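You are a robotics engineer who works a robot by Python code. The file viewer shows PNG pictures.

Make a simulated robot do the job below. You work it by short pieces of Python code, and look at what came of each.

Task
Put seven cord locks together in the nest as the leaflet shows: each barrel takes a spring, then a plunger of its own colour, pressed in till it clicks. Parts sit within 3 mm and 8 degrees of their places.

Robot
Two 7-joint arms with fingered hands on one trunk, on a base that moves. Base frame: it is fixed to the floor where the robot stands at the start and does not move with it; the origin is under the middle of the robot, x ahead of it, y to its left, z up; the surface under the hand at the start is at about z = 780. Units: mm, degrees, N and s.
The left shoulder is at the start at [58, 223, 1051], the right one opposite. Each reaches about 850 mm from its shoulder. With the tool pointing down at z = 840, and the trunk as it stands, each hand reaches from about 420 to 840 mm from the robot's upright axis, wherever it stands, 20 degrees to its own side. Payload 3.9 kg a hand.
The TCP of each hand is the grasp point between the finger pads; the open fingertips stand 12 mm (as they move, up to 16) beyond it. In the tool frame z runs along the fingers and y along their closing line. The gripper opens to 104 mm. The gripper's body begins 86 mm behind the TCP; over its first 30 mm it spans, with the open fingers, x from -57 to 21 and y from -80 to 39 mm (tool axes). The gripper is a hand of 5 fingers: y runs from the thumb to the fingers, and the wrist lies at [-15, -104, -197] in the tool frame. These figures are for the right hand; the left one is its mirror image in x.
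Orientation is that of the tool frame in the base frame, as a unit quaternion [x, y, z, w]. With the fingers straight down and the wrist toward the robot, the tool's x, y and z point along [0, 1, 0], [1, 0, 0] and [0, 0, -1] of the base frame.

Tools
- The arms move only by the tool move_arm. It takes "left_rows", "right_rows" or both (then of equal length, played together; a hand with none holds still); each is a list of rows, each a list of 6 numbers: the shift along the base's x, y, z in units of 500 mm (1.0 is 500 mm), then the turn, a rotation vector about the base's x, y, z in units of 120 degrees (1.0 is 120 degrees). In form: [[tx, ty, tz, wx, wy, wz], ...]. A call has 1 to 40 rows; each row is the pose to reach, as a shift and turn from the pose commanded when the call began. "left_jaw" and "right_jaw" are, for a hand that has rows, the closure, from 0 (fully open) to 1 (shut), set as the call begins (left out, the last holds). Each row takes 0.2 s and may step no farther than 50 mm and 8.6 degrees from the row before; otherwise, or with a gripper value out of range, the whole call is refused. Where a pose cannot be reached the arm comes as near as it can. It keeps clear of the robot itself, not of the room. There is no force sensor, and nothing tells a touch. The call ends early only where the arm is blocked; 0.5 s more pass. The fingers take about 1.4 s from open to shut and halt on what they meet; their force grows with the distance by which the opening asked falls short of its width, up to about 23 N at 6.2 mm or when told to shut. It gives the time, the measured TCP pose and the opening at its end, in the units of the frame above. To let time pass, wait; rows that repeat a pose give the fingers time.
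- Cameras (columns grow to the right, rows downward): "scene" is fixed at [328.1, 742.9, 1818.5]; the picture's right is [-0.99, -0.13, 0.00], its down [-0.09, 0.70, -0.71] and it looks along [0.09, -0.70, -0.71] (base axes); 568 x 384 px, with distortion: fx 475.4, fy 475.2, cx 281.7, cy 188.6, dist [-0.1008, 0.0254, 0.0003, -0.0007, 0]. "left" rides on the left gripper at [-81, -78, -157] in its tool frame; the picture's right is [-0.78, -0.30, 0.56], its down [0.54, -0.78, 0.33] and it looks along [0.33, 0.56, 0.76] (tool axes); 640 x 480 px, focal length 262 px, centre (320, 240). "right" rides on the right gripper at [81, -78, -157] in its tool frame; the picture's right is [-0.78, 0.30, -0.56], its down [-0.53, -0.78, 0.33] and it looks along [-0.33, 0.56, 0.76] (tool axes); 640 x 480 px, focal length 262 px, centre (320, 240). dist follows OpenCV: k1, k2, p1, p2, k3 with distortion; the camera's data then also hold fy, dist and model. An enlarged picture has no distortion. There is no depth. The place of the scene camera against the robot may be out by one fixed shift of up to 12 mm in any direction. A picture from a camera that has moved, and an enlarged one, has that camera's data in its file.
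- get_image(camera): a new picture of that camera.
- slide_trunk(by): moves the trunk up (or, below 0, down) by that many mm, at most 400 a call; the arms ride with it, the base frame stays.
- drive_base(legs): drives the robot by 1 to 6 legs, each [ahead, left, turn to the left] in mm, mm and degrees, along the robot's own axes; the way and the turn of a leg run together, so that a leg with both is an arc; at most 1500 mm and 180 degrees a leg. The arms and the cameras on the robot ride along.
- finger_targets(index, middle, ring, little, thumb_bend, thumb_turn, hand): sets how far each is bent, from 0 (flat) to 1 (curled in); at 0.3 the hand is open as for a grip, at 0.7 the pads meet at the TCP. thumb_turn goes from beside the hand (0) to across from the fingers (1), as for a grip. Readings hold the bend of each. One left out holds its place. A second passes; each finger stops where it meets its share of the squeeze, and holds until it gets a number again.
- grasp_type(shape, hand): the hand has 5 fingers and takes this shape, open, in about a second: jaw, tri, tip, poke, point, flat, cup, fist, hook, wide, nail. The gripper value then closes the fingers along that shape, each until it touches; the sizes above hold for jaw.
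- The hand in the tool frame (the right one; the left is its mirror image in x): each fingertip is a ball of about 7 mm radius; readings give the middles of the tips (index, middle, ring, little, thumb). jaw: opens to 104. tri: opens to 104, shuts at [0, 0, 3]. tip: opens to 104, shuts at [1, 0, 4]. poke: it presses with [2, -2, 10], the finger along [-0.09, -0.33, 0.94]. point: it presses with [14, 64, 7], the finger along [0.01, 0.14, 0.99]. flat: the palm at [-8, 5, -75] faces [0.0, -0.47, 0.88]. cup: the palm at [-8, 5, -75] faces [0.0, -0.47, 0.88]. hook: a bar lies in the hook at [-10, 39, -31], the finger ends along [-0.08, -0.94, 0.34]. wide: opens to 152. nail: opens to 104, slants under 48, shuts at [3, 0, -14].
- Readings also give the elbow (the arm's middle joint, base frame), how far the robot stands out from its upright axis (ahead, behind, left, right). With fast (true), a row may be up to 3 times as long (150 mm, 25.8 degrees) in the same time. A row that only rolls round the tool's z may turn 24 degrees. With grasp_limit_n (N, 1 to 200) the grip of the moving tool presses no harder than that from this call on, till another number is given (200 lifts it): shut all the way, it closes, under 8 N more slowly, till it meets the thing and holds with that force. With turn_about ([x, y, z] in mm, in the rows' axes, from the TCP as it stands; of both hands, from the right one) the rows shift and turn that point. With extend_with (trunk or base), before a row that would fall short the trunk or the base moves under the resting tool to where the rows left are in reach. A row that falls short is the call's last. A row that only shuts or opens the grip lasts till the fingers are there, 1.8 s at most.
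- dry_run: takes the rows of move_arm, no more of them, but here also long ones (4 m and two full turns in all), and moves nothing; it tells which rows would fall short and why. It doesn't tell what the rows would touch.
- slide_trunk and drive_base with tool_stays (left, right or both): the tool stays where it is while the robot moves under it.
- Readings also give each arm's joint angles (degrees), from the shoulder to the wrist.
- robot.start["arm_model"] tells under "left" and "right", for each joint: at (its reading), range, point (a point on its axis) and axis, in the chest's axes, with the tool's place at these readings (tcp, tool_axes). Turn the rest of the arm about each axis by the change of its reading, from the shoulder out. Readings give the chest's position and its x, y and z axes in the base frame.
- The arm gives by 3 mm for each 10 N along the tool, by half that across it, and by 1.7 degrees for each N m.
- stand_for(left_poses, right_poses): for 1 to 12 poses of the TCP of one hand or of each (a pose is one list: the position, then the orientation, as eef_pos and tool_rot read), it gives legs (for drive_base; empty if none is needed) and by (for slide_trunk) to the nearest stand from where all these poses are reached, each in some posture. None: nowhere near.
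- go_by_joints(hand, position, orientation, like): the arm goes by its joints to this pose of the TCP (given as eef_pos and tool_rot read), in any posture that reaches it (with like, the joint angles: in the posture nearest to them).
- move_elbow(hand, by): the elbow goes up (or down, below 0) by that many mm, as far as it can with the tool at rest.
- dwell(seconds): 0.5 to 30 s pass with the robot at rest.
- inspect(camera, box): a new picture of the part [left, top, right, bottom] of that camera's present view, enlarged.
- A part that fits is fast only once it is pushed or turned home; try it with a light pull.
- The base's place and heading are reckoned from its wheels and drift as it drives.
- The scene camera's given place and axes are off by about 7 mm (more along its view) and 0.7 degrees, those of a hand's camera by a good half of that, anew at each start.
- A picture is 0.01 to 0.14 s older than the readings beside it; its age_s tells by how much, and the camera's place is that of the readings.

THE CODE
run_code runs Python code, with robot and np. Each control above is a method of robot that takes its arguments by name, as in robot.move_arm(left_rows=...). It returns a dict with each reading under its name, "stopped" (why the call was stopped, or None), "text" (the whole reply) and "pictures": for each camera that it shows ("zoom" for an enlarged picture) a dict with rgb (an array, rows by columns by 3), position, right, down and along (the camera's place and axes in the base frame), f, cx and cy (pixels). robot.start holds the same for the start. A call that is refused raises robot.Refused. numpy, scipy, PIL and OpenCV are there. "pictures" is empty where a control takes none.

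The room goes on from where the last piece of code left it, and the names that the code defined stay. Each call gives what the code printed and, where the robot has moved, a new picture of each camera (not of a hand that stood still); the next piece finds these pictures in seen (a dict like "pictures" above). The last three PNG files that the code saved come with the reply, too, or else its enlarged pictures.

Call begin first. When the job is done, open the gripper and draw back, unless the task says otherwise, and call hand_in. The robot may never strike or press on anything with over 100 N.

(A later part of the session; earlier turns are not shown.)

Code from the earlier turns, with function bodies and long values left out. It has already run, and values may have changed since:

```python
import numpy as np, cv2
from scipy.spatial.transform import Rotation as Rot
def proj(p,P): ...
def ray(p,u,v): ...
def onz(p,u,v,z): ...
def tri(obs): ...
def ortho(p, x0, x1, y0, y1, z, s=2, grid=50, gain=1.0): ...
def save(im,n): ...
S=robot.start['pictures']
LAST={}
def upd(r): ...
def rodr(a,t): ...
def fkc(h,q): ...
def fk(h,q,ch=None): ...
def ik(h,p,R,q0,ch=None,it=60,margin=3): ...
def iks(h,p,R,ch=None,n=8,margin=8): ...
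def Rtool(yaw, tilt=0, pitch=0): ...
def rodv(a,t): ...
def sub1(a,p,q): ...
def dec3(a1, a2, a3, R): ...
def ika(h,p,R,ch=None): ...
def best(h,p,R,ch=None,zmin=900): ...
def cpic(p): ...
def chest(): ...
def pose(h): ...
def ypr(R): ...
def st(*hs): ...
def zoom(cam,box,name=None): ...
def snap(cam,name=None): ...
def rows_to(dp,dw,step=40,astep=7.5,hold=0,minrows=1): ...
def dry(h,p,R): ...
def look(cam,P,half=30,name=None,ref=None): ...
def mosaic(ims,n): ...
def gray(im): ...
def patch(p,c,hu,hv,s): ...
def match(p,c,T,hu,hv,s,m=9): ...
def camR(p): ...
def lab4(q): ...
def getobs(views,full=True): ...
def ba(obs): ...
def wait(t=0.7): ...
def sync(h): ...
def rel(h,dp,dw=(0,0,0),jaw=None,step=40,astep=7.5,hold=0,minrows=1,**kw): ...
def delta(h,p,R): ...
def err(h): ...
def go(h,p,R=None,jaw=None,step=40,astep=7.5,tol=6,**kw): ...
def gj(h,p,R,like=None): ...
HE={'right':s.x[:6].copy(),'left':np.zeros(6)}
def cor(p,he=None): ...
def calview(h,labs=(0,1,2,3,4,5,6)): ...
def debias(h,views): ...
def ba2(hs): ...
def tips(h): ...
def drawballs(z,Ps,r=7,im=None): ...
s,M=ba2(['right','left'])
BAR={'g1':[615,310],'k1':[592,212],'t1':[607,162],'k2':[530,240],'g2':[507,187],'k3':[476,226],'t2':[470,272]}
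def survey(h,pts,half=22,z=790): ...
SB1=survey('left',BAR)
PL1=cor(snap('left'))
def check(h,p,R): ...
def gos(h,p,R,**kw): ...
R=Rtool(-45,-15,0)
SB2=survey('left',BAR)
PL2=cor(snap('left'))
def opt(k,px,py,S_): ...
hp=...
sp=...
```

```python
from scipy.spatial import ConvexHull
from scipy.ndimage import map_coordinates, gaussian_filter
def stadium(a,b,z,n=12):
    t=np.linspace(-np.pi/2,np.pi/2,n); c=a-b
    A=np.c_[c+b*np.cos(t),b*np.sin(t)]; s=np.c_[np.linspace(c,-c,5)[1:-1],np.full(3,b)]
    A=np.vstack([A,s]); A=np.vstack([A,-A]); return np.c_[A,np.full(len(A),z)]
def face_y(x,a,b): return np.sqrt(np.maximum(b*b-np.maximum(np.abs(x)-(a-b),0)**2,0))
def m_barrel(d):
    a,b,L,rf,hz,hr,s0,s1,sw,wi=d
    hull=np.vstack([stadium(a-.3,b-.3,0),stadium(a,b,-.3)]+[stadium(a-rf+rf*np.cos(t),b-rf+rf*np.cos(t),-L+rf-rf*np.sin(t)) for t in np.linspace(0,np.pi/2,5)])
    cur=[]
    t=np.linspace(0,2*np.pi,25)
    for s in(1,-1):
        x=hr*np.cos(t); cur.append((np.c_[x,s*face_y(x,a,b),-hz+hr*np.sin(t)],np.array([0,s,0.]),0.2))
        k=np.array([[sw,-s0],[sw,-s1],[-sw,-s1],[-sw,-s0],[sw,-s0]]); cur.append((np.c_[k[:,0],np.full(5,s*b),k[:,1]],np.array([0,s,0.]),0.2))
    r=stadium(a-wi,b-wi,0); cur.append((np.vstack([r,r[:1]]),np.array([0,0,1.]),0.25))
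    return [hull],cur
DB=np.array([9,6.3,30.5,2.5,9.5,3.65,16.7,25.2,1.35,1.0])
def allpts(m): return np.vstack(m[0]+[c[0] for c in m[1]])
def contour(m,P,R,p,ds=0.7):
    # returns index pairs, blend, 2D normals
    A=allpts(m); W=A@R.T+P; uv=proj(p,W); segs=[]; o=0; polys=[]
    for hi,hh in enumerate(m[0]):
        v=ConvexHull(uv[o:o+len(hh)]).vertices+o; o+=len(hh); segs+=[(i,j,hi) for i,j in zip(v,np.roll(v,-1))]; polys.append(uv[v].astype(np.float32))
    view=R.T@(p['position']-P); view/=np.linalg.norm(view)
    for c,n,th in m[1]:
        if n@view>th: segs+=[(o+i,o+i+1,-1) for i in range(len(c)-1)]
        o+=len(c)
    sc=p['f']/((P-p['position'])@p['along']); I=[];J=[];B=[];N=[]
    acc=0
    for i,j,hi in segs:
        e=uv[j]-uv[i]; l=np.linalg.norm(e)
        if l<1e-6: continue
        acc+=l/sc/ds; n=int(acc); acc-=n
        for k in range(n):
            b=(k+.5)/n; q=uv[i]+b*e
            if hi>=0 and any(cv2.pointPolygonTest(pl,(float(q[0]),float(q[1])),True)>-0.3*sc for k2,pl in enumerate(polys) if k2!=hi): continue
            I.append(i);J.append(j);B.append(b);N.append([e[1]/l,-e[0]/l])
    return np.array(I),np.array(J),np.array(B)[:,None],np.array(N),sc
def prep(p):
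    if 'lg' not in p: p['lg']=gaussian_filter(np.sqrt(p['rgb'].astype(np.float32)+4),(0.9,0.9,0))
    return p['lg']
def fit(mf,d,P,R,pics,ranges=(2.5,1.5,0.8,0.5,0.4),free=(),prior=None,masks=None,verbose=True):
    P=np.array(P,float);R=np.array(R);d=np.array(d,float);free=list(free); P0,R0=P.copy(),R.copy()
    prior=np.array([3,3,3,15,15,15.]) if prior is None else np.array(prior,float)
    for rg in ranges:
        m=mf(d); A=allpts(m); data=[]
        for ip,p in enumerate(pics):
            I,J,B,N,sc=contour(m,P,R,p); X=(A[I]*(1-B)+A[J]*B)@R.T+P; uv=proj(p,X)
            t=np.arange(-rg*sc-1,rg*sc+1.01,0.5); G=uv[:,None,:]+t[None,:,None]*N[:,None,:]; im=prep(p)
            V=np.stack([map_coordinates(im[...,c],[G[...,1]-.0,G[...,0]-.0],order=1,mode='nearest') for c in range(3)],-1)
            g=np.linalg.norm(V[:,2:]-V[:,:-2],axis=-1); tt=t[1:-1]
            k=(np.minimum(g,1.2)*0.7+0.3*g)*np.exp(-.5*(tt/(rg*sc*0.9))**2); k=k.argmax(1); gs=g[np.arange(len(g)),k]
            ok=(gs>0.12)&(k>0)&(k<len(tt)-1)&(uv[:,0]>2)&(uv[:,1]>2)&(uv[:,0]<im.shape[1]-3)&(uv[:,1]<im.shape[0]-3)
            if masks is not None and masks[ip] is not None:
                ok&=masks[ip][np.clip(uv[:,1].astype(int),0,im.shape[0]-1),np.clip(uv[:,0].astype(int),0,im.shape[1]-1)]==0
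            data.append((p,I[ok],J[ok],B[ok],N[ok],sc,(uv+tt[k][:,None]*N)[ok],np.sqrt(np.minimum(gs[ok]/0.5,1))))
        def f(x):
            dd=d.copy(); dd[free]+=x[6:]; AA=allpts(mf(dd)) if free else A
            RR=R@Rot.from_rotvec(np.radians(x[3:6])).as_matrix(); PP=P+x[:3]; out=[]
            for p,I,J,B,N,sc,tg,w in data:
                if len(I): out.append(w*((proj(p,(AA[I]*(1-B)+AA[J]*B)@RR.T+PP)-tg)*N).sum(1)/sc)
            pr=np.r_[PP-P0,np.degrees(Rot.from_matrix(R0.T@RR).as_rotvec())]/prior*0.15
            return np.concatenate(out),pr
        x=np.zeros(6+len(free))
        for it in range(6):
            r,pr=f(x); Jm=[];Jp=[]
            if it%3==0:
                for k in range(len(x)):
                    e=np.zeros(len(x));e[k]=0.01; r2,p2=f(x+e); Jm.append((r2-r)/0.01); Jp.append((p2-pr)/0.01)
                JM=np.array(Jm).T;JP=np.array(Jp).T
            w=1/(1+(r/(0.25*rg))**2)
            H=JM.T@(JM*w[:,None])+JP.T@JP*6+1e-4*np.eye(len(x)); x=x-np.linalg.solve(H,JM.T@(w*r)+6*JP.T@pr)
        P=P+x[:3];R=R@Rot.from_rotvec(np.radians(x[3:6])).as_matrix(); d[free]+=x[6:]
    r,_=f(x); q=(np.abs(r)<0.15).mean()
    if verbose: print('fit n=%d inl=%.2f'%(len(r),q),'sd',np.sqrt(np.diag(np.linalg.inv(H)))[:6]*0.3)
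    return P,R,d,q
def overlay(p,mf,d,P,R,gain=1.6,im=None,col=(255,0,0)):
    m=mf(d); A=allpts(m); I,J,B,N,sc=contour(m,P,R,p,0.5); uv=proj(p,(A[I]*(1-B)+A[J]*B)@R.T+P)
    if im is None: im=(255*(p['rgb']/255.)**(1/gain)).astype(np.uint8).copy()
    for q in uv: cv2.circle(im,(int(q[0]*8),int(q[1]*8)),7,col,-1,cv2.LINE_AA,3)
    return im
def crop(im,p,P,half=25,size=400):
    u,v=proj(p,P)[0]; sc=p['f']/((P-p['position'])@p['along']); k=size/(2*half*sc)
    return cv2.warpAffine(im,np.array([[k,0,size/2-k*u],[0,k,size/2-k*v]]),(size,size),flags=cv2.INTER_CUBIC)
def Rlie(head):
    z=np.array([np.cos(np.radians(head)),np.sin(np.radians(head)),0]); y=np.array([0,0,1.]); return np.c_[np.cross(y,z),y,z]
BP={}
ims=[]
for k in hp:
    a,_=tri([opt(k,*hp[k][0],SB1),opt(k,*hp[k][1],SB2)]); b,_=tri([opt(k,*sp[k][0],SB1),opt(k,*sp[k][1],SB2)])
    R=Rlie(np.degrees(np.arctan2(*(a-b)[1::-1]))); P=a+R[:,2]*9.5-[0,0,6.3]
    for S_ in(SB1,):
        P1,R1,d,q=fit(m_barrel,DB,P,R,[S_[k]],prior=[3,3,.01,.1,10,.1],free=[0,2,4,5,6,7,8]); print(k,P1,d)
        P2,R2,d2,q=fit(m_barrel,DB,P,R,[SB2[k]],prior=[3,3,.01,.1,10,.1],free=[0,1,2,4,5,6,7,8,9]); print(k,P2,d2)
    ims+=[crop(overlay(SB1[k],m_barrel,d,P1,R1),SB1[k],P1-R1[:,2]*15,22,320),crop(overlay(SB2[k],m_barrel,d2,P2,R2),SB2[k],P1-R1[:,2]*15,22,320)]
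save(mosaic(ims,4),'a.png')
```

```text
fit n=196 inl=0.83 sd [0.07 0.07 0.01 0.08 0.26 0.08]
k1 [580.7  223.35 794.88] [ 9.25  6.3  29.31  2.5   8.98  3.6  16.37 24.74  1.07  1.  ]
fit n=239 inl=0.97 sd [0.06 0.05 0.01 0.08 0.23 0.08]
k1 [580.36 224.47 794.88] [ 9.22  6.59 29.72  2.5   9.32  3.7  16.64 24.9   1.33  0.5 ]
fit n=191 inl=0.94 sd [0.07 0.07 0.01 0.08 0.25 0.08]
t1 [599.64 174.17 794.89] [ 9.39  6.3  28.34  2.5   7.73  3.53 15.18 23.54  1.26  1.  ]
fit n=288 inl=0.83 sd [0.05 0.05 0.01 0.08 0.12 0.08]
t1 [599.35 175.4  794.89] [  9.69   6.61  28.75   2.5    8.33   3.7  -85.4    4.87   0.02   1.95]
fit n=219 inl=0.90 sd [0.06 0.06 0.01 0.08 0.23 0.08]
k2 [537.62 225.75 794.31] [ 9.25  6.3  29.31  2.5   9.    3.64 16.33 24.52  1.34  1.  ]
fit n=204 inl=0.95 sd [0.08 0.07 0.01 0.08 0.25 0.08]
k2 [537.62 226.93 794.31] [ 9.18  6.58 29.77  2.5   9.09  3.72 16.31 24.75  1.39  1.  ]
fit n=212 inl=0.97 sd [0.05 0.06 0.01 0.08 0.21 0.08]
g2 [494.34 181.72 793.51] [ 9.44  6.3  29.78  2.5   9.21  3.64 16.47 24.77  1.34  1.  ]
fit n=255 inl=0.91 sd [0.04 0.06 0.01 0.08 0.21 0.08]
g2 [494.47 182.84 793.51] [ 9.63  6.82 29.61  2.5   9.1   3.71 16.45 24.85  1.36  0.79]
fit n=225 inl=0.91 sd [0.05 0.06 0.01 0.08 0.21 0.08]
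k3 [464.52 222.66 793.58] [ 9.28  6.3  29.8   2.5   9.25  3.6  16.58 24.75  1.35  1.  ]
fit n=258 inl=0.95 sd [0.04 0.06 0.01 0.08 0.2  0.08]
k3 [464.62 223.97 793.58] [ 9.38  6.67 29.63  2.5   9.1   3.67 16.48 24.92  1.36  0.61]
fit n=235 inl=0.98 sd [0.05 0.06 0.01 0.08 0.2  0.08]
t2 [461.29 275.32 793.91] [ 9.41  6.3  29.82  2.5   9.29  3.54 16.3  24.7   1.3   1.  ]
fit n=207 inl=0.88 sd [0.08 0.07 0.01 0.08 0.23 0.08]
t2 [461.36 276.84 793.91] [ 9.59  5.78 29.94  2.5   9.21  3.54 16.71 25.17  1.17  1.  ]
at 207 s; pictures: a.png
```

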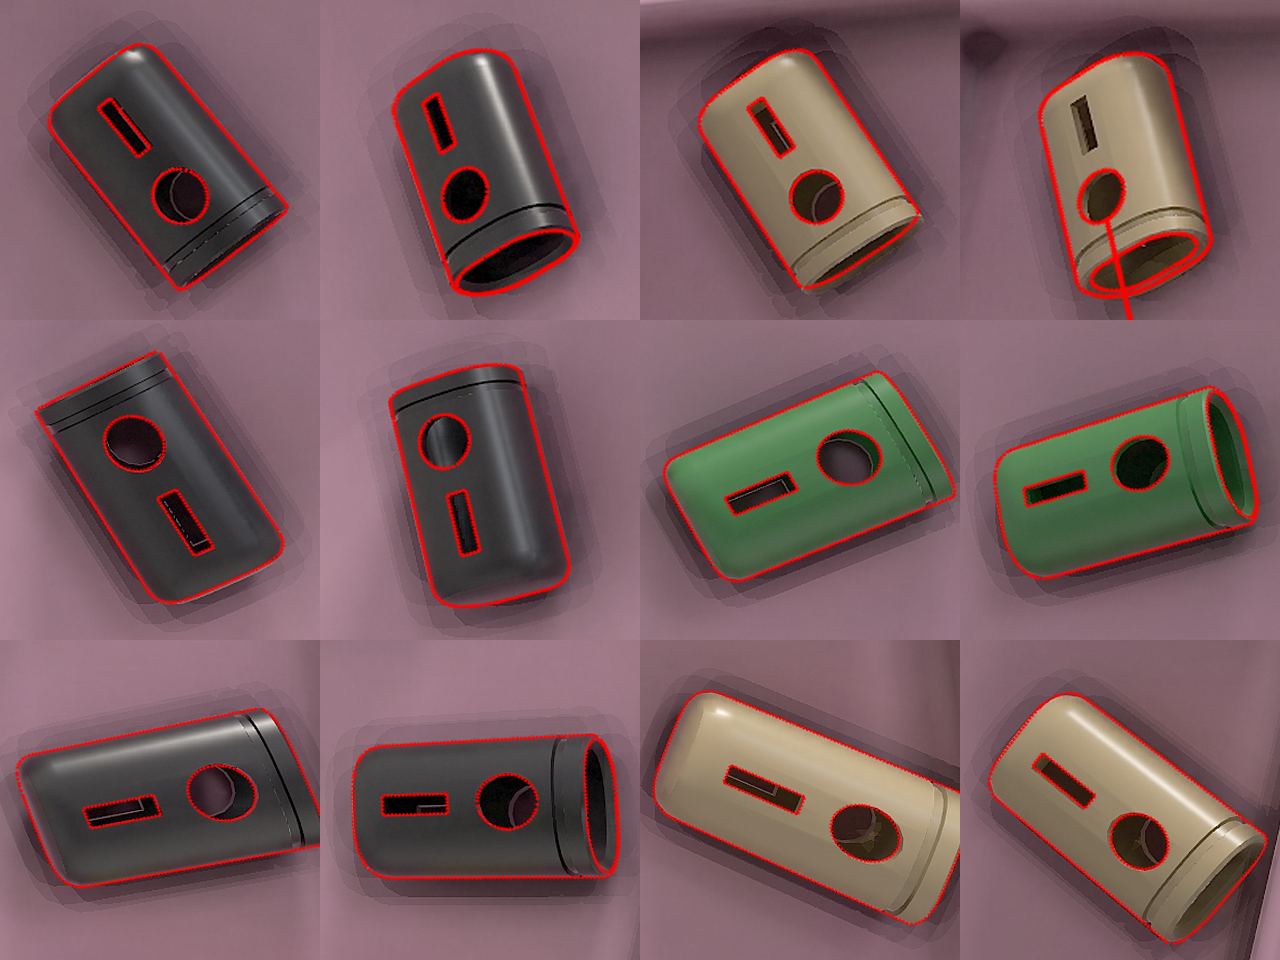

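```python
DB=np.array([9.3,6.6,29.75,2.5,9.2,3.65,16.45,24.8,1.35,0.8])
for k in BAR:
    if k=='g1':
        R=Rlie(24.5); P=np.array([628.3,314.0,793.7]); pics=[SB1[k]]
    else:
        a,_=tri([opt(k,*hp[k][0],SB1),opt(k,*hp[k][1],SB2)]); b,_=tri([opt(k,*sp[k][0],SB1),opt(k,*sp[k][1],SB2)])
        R=Rlie(np.degrees(np.arctan2(*(a-b)[1::-1]))); P=a+R[:,2]*9.2; P[2]=793.7; pics=[SB1[k]]
    P1,R1,d,q=fit(m_barrel,DB,P,R,pics,prior=[3,3,.01,.1,10,.1]); BP[k]=(P1,R1); print(k,P1,np.degrees(np.arctan2(R1[1,2],R1[0,2])))
gos('left',[380,330,980],Rtool(-45))
PLG={'ka':[645,-232],'ga':[642,-282],'kb':[586,-200],'ta':[590,-247],'kc':[533,-188],'tb':[513,-280],'gb':[493,-208]}
SPR={i:[541,90-35.7*i] for i in range(7)}
R=Rtool(45,0,15); gos('right',np.array([560,-235,790])-R@np.array([70,0,130]),R); st('right')
SP1=survey('right',PLG,18,793); PR1=cor(snap('right'))
R=Rtool(45,20,0); gos('right',np.array([560,-235,790])-R@np.array([55,50,130]),R); st('right')
SP2=survey('right',PLG,18,793); PR2=cor(snap('right'))
save(mosaic([ortho(S_[k],c[0]-25,c[0]+25,c[1]-25,c[1]+25,793,s=6,grid=10,gain=1.5) for S_ in(SP1,SP2) for k,c in PLG.items()],4),'a.png')
save(mosaic([ortho(S_,450,720,-370,-110,801.5,s=2.2,grid=20,gain=1.3) for S_ in(PR1,PR2)],2),'b.png')
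print(SP1['ka']['position'],SP2['ka']['position'])
```

```text
fit n=171 inl=0.65 sd [0.07 0.08 0.01 0.08 0.27 0.08]
g1 [628.85 313.85 793.7 ] 27.36280984438587
fit n=200 inl=0.67 sd [0.07 0.06 0.01 0.08 0.27 0.08]
k1 [580.87 223.49 793.7 ] 126.61435980551941
fit n=195 inl=0.79 sd [0.07 0.05 0.01 0.08 0.27 0.08]
t1 [599.22 175.11 793.7 ] 119.74206940000538
fit n=221 inl=0.79 sd [0.06 0.05 0.01 0.08 0.23 0.08]
k2 [537.68 225.74 793.7 ] -62.82977961445669
fit n=215 inl=0.82 sd [0.04 0.07 0.01 0.08 0.24 0.08]
g2 [494.41 181.7  793.7 ] -158.17473893143747
fit n=226 inl=0.89 sd [0.04 0.06 0.01 0.08 0.21 0.08]
k3 [464.6  222.65 793.7 ] -166.9451376607945
fit n=235 inl=0.84 sd [0.04 0.06 0.01 0.08 0.23 0.08]
t2 [461.27 275.32 793.7 ] 155.8141432707148
Traceback (most recent call last):
  File "code27", line 13, in <module>
    R=Rtool(45,0,15); gos('right',np.array([560,-235,790])-R@np.array([70,0,130]),R); st('right')
                      ~~~^^^^^^^^^^^^^^^^^^^^^^^^^^^^^^^^^^^^^^^^^^^^^^^^^^^^^^^^^^^
  File "code24", line 8, in gos
    if not ok: raise RuntimeError(t[:700])
               ^^^^^^^^^^^^^^^^^^^^^^^^^^^
RuntimeError: right hand would fall short: row 7 (row 7: the arm is stretched; short by 13.0 mm and 1.0 degrees; the last pose is in reach with the trunk moved by -50.0 mm; with extend_with the robot looks for a place from which the rows are in reach)
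right fingertips at the last pose, as now bent (base frame): [[524.0, -451.0, 907.0], [521.0, -462.0, 962.0], [528.0, -477.0, 970.0], [533.0, -486.0, 977.0], [494.0, -465.0, 917.0]]
at 209 s; pictures: scene, left
```

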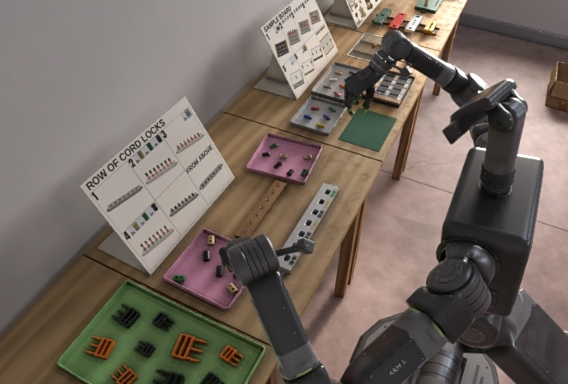

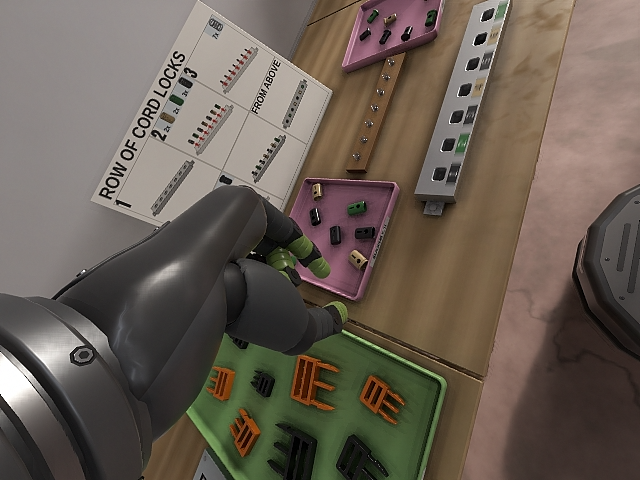

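```python
R=Rtool(20,-10,5); gos('right',np.array([560,-235,790])-R@np.array([85,0,110]),R); st('right')
SP1=survey('right',PLG,18,793); PR1=cor(snap('right'))
R=Rtool(45,20,0); gos('right',np.array([560,-235,790])-R@np.array([65,50,130]),R); st('right')
SP2=survey('right',PLG,18,793); PR2=cor(snap('right'))
save(mosaic([ortho(S_[k],c[0]-25,c[0]+25,c[1]-25,c[1]+25,793,s=6,grid=10,gain=1.5) for S_ in(SP1,SP2) for k,c in PLG.items()],4),'a.png')
save(mosaic([ortho(S_,450,720,-370,-110,801.5,s=2.2,grid=20,gain=1.3) for S_ in(PR1,PR2)],2),'b.png')
print(SP1['ka']['position'],SP2['ka']['position'])
```

```text
right [ 604.08 -329.03  885.  ] ypr [ 20.13 -10.26   4.83] w 21.1 q [86.6, 34.9, -47.0, 47.3, 75.0, -78.9, -13.8] stop None
right [ 536.44 -281.8   933.7 ] ypr [44.79 20.13 -0.08] w 21.1 q [82.3, 49.5, -51.1, 92.8, 68.1, -75.6, -16.3] stop None
[ 531.18 -303.61 1056.1 ] [ 394.58 -243.74 1055.28]
at 215 s; pictures: scene, right, a.png, b.png
```

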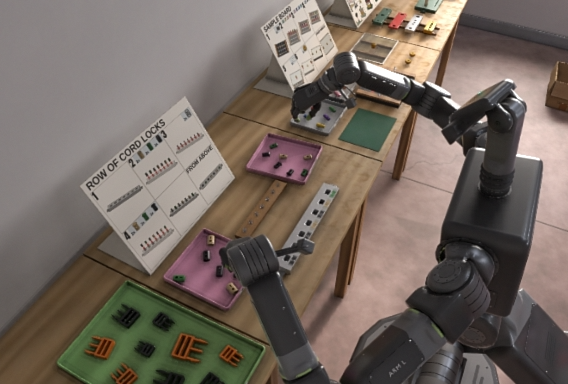

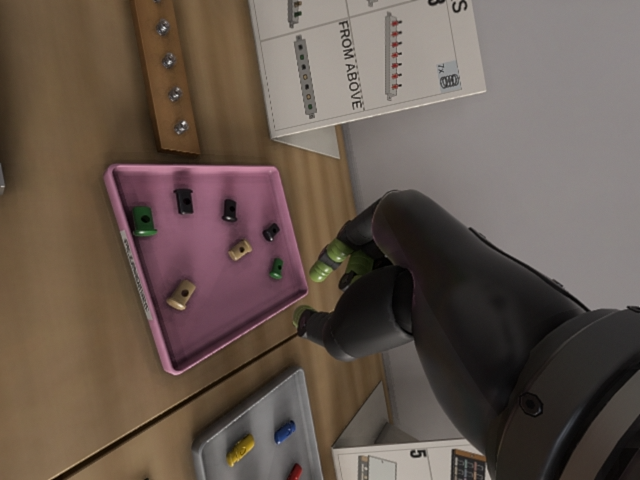

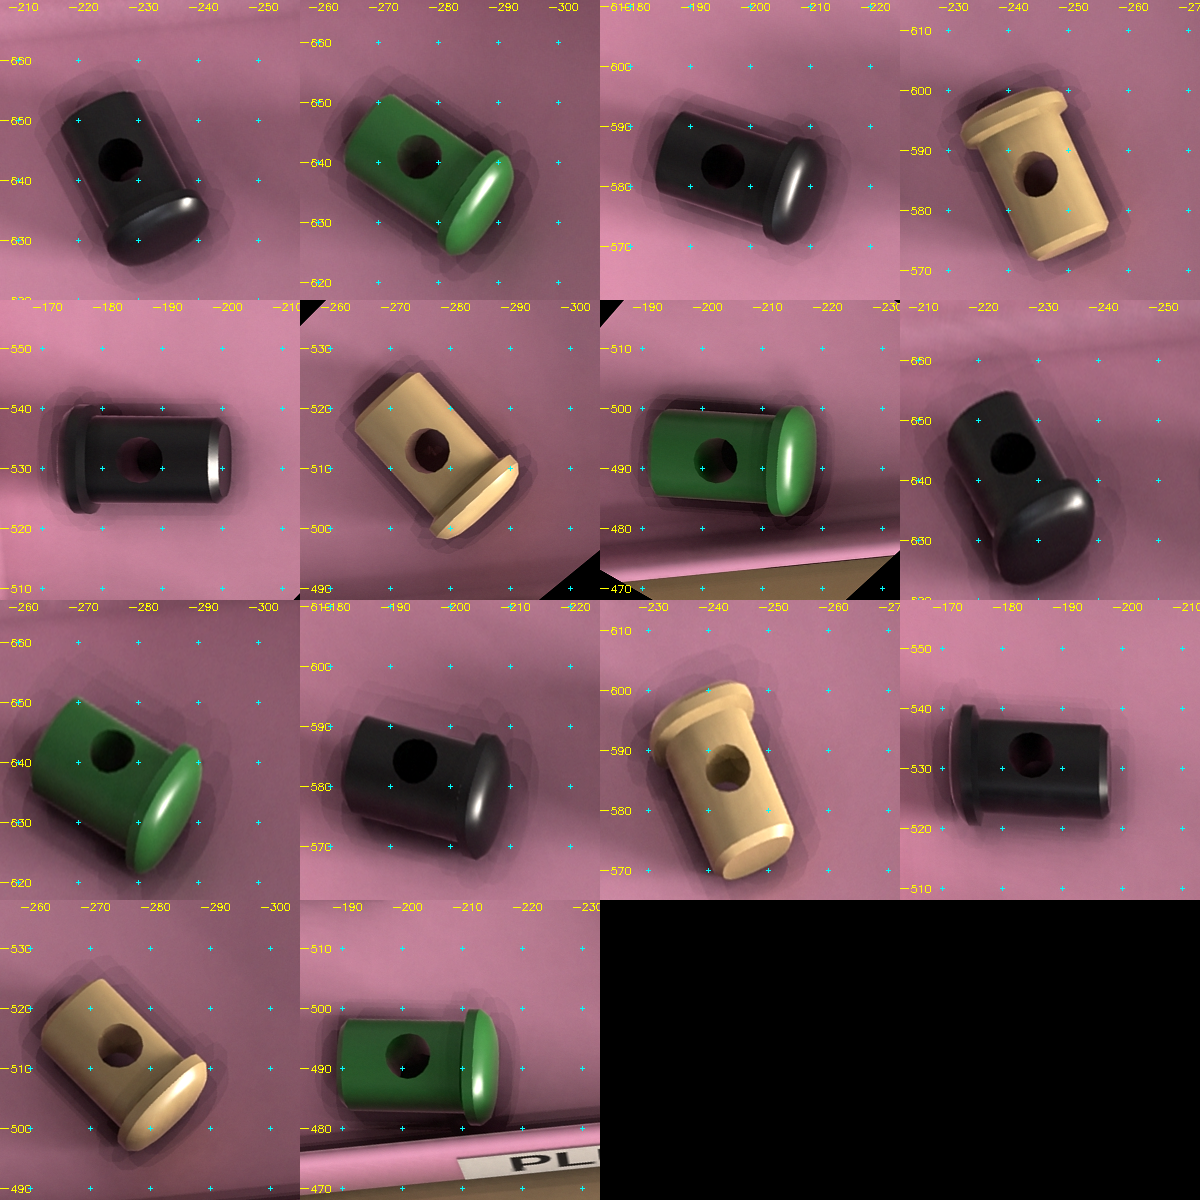

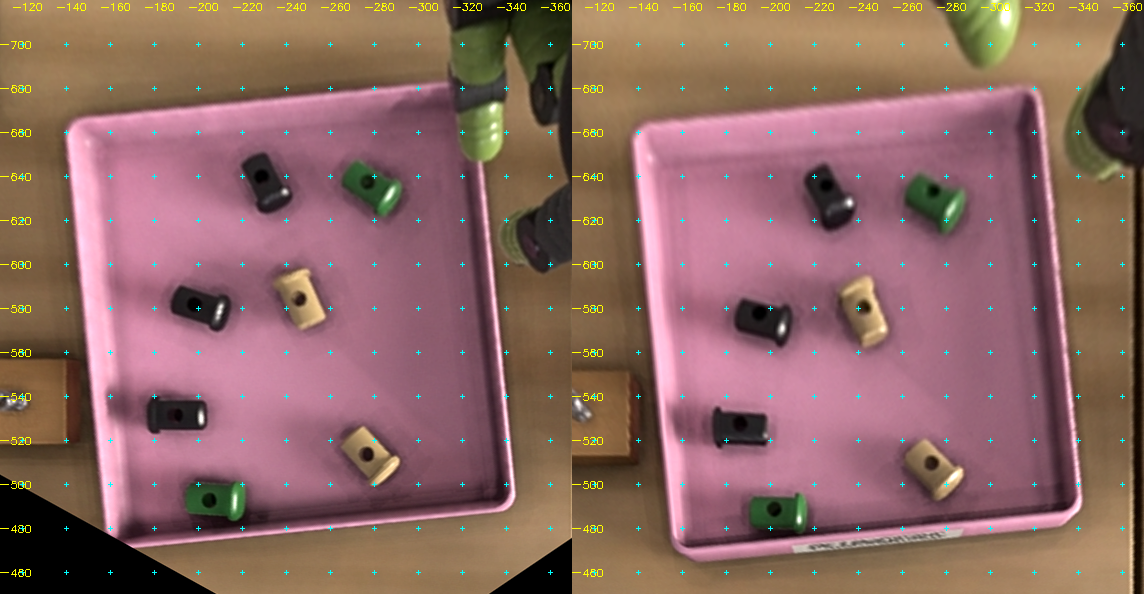

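```python
def m_plunger(d):
    a,b,L,ch,hz,hr,A,B,t1,t2=d
    stem=np.vstack([stadium(a,b,0),stadium(a,b,-L+ch),stadium(a-ch*0.8,b-ch*0.8,-L)])
    head=np.vstack([stadium(A,B,0),stadium(A,B,t1)]+[stadium(A*k,B*k,t1+t2*np.sqrt(1-k*k)) for k in(0.93,0.8,0.55,0.2)])
    cur=[];t=np.linspace(0,2*np.pi,25)
    for s in(1,-1):
        x=hr*np.cos(t); cur.append((np.c_[x,s*face_y(x,a,b),-hz+hr*np.sin(t)],np.array([0,s,0.]),0.2))
    return [stem,head],cur
DP=np.array([7.1,4.4,21,1.2,9.2,3.6,9.1,6.4,2,2.])
def Rlie2(head,inc): return Rlie(head)@Rot.from_euler('x',-inc,degrees=True).as_matrix()
hh={'ka':((121,160),(1012,453),-152),'ga':((419,157),(112,751),-123),'kb':((723,166),(415,761),-106),'ta':((1036,175),(728,767),24),'kc':((141,459),(1030,754),87),'tb':((428,451),(120,1045),-137),'gb':((716,460),(408,1056),-92)}
PP={};ims=[];ds=[]
for k,(a,b,hd) in hh.items():
    o=[]
    for (px,py),S_ in((a,SP1),(b,SP2)):
        c=PLG[k]; P=np.array([c[0]+25-(py%300)/6,c[1]+25-(px%300)/6,793]); o.append((S_[k],*proj(S_[k],P)[0]))
    X,res=tri(o); R=Rlie2(hd,5); P=X+R[:,2]*9.2-R[:,1]*3.8
    for S_ in(SP1,SP2):
        P1,R1,d,q=fit(m_plunger,DP,P,R,[S_[k]],prior=[3,3,.01,3,10,2],ranges=(2,1,.6),verbose=False)
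        P1,R1,d,q=fit(m_plunger,DP,P1,R1,[S_[k]],prior=[3,3,.01,3,10,2],free=[0,1,2,4,6,7,9],ranges=(.8,.5,.4),verbose=False); ds.append(d)
        print(k,X,res,P1,d,round(q,2),np.degrees(np.arcsin(R1[2,2])).round(1))
        ims.append(crop(overlay(S_[k],m_plunger,d,P1,R1),S_[k],P1-R1[:,2]*8,19,300))
        if S_ is SP1: PP[k]=(P1,R1)
save(mosaic(ims,4),'a.png'); print(np.median(ds,0))
```

```text
ka [ 643.69 -226.42  793.2 ] [0.84 0.84] [ 634.15 -231.87  790.22] [ 7.03  3.74 21.42  1.2   9.98  3.6   9.15  6.84  2.    2.51] 0.96 2.8
ka [ 643.69 -226.42  793.2 ] [0.84 0.84] [ 634.52 -230.33  790.22] [ 7.22  4.7  20.8   1.2   9.33  3.6   9.26  6.39  2.    2.65] 0.9 2.1
ga [ 641.   -276.23  793.42] [0.71 0.71] [ 634.81 -285.16  790.44] [ 7.32  4.28 21.43  1.2   9.67  3.6   9.26  6.49  2.    2.8 ] 0.94 3.1
ga [ 641.   -276.23  793.42] [0.71 0.71] [ 634.81 -283.46  790.44] [ 7.22  5.13 21.    1.2   9.24  3.6   9.45  5.59  2.    3.18] 0.92 4.1
kb [ 583.62 -194.84  793.12] [0.71 0.71] [ 580.03 -205.27  790.14] [ 7.09  4.04 21.18  1.2   9.8   3.6   9.15  7.56  2.    2.24] 0.96 2.5
kb [ 583.62 -194.84  793.12] [0.71 0.71] [ 580.36 -203.61  790.14] [ 7.4   5.06 20.85  1.2   9.22  3.6   9.3   5.86  2.    2.89] 0.94 3.5
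ta [ 586.   -244.08  793.92] [0.84 0.84] [ 594.46 -241.01  790.94] [ 7.39  4.29 21.78  1.2   9.68  3.6   9.16  5.44  2.    0.02] 0.93 2.1
ta [ 586.   -244.08  793.92] [0.84 0.84] [ 594.55 -239.33  790.94] [ 7.51  5.19 21.61  1.2   9.88  3.6   9.36  5.96  2.    1.17] 0.95 4.6
kc [ 531.83 -185.53  792.96] [0.93 0.93] [ 531.36 -176.9   789.98] [ 7.21  5.   21.63  1.2   9.39  3.6   9.11  8.57  2.    1.18] 0.88 5.7
kc [ 531.83 -185.53  792.96] [0.93 0.93] [ 531.9  -175.25  789.98] [ 7.24  5.07 21.32  1.2   9.4   3.6   9.25  5.81  2.    2.28] 0.94 5.7
tb [ 513.19 -275.66  793.67] [0.81 0.81] [ 505.67 -283.24  790.68] [ 7.42  3.96 21.09  1.2   9.53  3.6   9.2   9.49  2.    2.2 ] 0.88 7.9
tb [ 513.19 -275.66  793.67] [0.81 0.81] [ 505.76 -281.6   790.68] [ 7.49  5.16 21.01  1.2   9.28  3.6   9.37  6.36  2.    2.54] 0.96 5.4
gb [ 491.6  -201.69  793.17] [0.71 0.71] [ 490.85 -212.49  790.18] [ 7.43  4.66 20.88  1.2   9.48  3.6   9.3   6.47  2.    2.92] 0.87 3.2
gb [ 491.6  -201.69  793.17] [0.71 0.71] [ 490.99 -211.03  790.18] [ 7.4   5.27 20.88  1.2   9.43  3.6   9.39  5.93  2.    2.69] 0.89 4.2
[ 7.36  4.85 21.13  1.2   9.45  3.6   9.26  6.37  2.    2.53]
at 215 s; pictures: a.png
```

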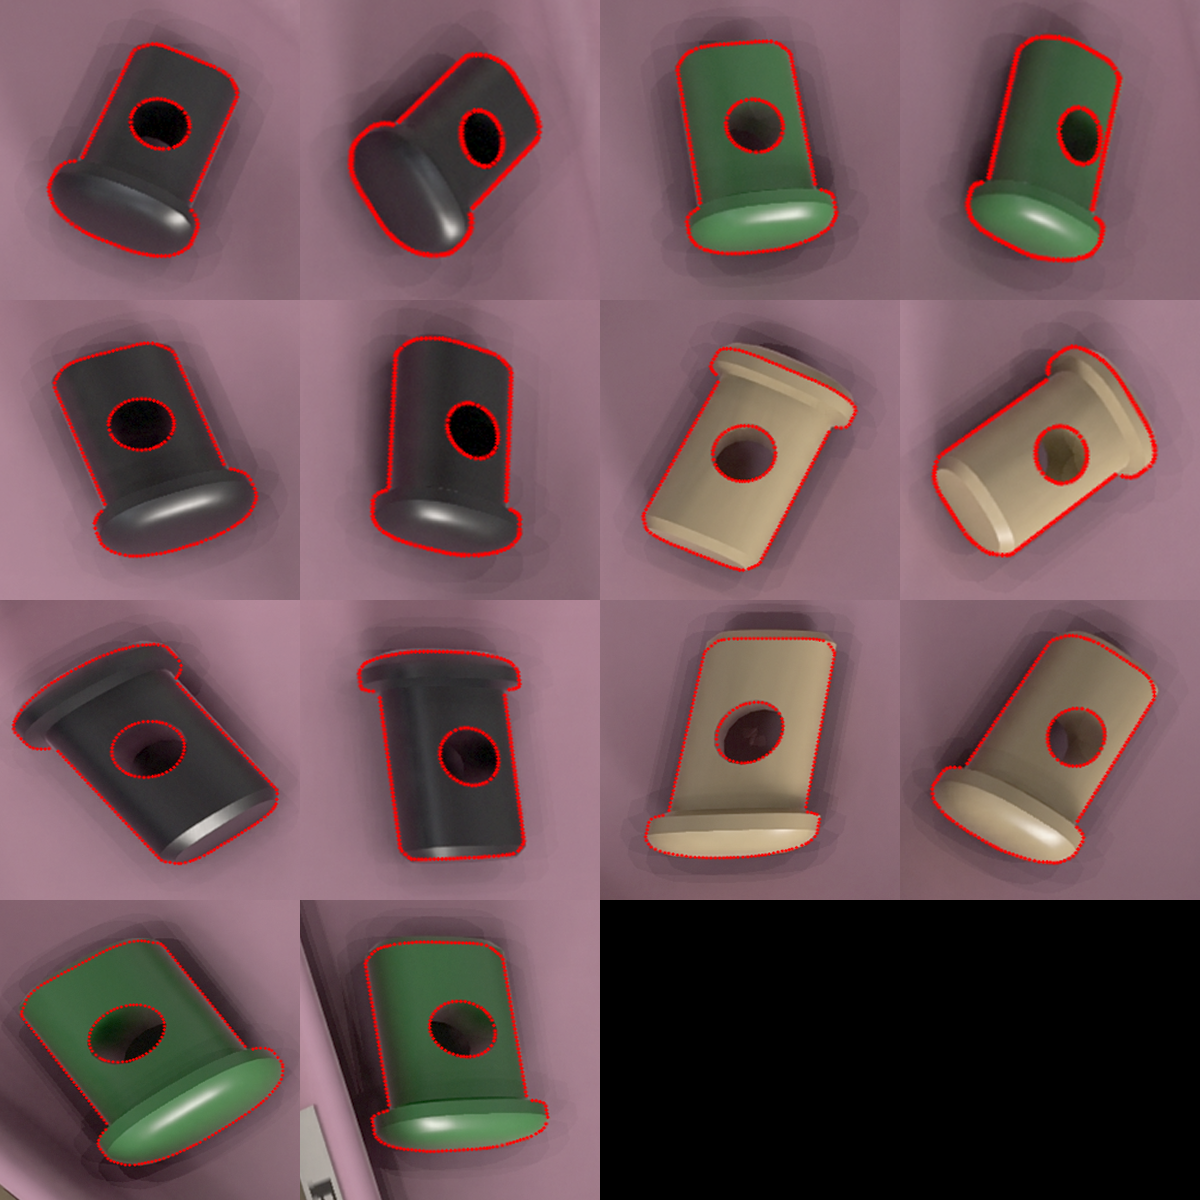

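```python
DP=np.array([7.35,4.7,21.1,1.2,9.45,3.6,9.3,6.6,2,2.5])
gos('right',[420,-170,900],Rtool(0,0),jaw=0.83)
gos('left',[420,130,880],Rtool(-80,0,-25))
wait()
pl=cor(snap('left')); st(); print(LAST['right_fingertips'],pl['position'])
z=cor(look('left',pose('right')[0]+[0,0,40],70,ref=pl)); save(drawballs(z,tips('right')),'a.png')
```

```text
left [417.32 128.58 882.1 ] ypr [-80.38   0.05 -24.92] w 20.1 q [48.6, 36.8, -19.2, 101.1, 96.7, -79.6, -42.5] stop None
right [ 421.35 -171.91  901.7 ] ypr [-0.13  0.25  0.04] w 16.4 q [76.4, 42.7, -53.0, 121.1, 50.1, -100.5, 59.7] stop None
[[-0.1, 15.3, 4.3], [-9.1, -3.6, -46.7], [-24.4, -6.8, -56.1], [-36.4, -8.1, -62.9], [-0.7, -16.9, 3.0]] [319.21 247.13 990.58]
at 220 s; pictures: scene, right, left, a.png
```

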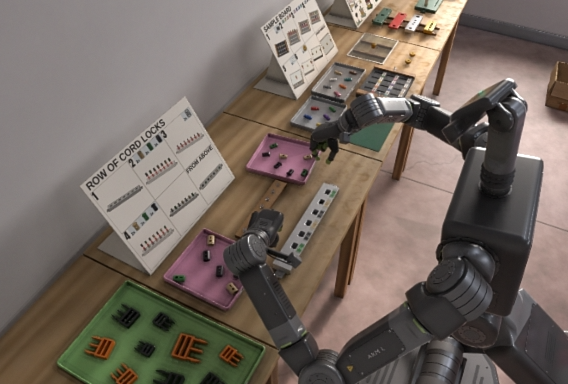

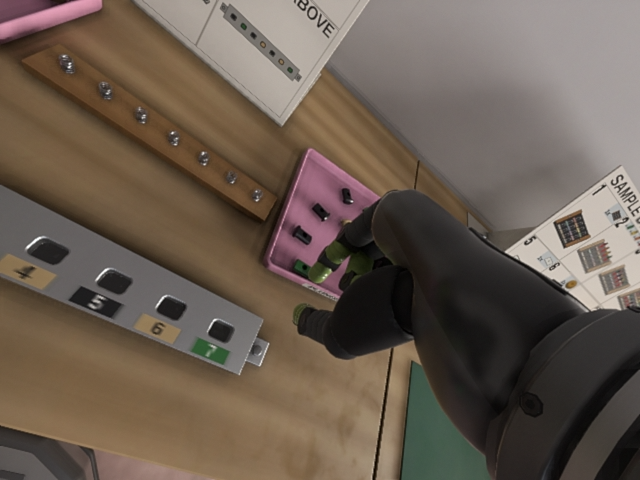

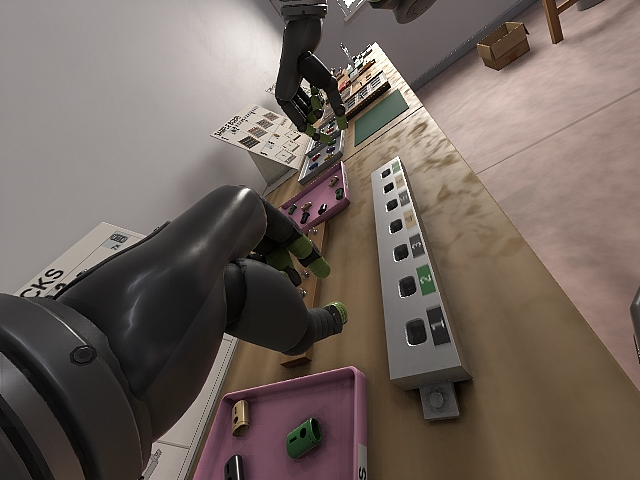

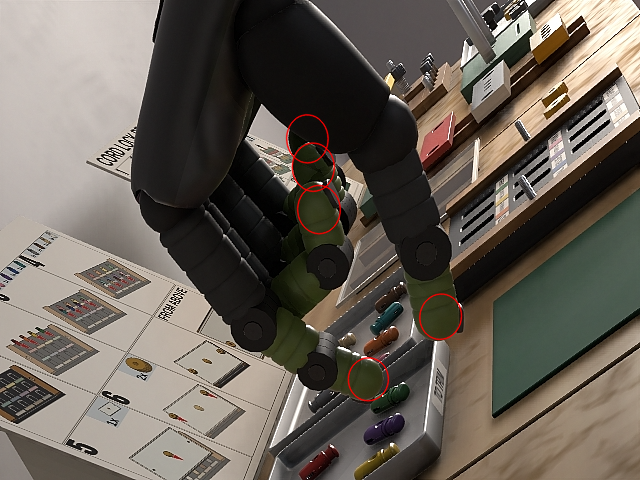

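```python
def plane(p,O,ex,ey,xr,yr,s=4,grid=10,gain=1.5):
    # picture right = ex, picture down = ey
    W=int((xr[1]-xr[0])*s);H=int((yr[1]-yr[0])*s)
    Y,X=np.meshgrid(yr[0]+(np.arange(H)+.5)/s,xr[0]+(np.arange(W)+.5)/s,indexing='ij')
    uv=proj(p,O+np.outer(X.ravel(),ex)+np.outer(Y.ravel(),ey)).astype(np.float32).reshape(H,W,2)
    im=cv2.remap(p['rgb'],uv[...,0],uv[...,1],cv2.INTER_CUBIC); im=(255*(im/255.)**(1/gain)).astype(np.uint8).copy()
    if grid:
        for x in np.arange(np.ceil(xr[0]/grid)*grid,xr[1],grid):
            c=int((x-xr[0])*s); cv2.putText(im,'%g'%x,(c-8,10),0,.33,(255,255,0))
            for y in np.arange(np.ceil(yr[0]/grid)*grid,yr[1],grid): cv2.drawMarker(im,(c,int((y-yr[0])*s)),(0,255,255),0,4,1)
        for y in np.arange(np.ceil(yr[0]/grid)*grid,yr[1],grid): cv2.putText(im,'%g'%y,(0,int((y-yr[0])*s)+4),0,.33,(255,255,0))
    return im
gos('right',[380,-140,940],Rtool(-10,-10)); wait(); pl=cor(snap('left')); P,R=pose('right')
z=cor(look('left',P+[0,0,50],85,ref=pl)); print(R.T@(z['position']-P))
a=plane(z,P,-R[:,1],R[:,2],(-90,80),(-150,20),s=4)
gos('right',[400,-140,940],Rtool(85,0,5)); wait(); pl=cor(snap('left')); P,R=pose('right')
z=cor(look('left',P+[0,0,50],85,ref=pl)); print(R.T@(z['position']-P))
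b=plane(z,P+R[:,1]*30,R[:,0],R[:,2],(-90,80),(-150,20),s=4)
save(mosaic([a,b],2),'a.png')
```

```text
[ 374.43 -127.94   15.2 ]
[115.2  373.82 -81.69]
at 225 s; pictures: scene, right, a.png
```

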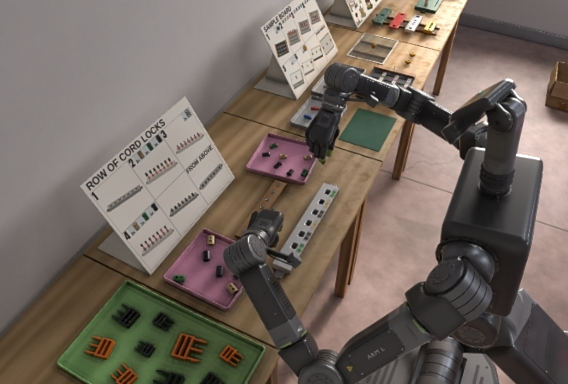

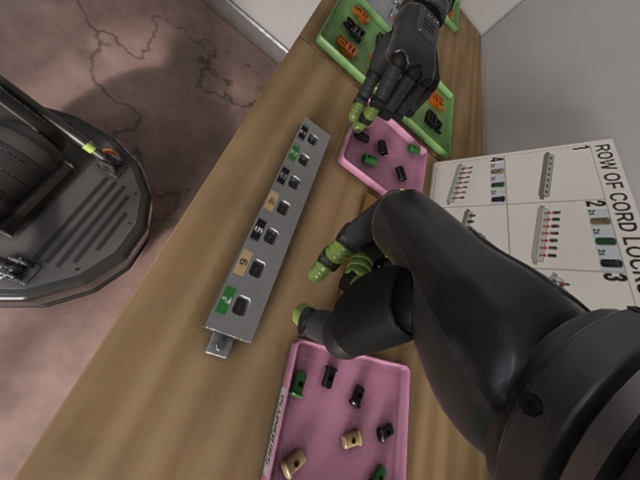

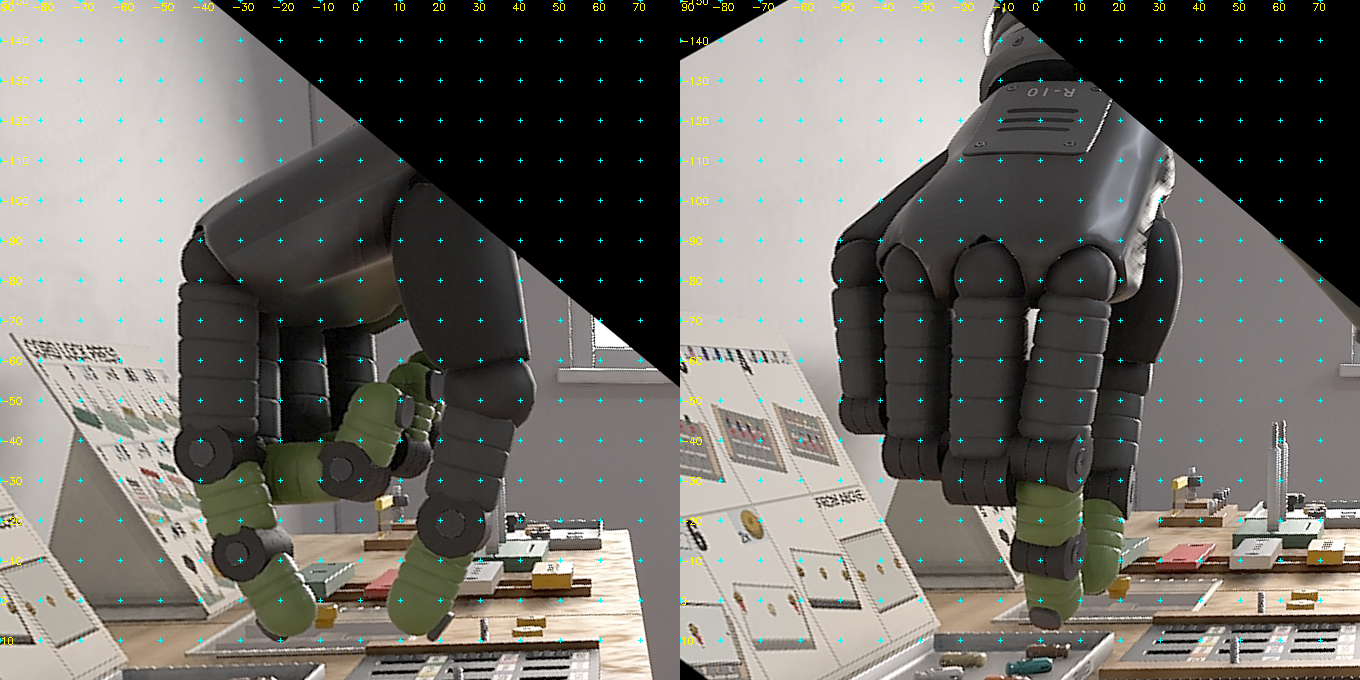

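```python
gos('left',[400,200,1000],Rtool(-80,0,-40)); gos('right',[420,-140,900],Rtool(0,0)); wait(); pl=cor(snap('left')); P,R=pose('right')
z=cor(look('left',P+R@[30,-70,-150],130,ref=pl)); print(R.T@(z['position']-P))
a=plane(z,P+R[:,0]*81,-R[:,1],R[:,2],(-60,220),(-280,0),s=2.3,grid=20)
gos('right',[400,-140,900],Rtool(100,0)); wait(); pl=cor(snap('left')); P,R=pose('right')
z=cor(look('left',P+R@[30,-70,-150],130,ref=pl)); print(R.T@(z['position']-P))
b=plane(z,P-R[:,1]*78,R[:,0],R[:,2],(-120,160),(-280,0),s=2.3,grid=20)
save(mosaic([a,b],2),'a.png')
# leaflet corners from earlier pictures
S0={k:cpic(v) for k,v in S.items()}
print('top right',tri([(S0['right'],446,121),(S0['scene'],185,96)]),'bottom right',tri([(S0['right'],303,232),(S0['scene'],236,180)]),'bottom left',tri([(S0['left'],410,216),(S0['scene'],151,274)]),'top left',tri([(S0['left'],330,25),(S0['scene'],80,184)]))
```

```text
[ 481.15 -124.77 -174.48]
[  23.25  492.35 -172.26]
top right (array([ 825.36,  -88.54, 1045.57]), array([1.08, 1.08])) bottom right (array([677.45, -86.33, 778.96]), array([4.7, 4.7])) bottom left (array([693.45, 324.25, 775.95]), array([0.06, 0.06])) top left (array([ 841.83,  321.19, 1043.69]), array([1.09, 1.09]))
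at 235 s; pictures: scene, right, left, a.png
```

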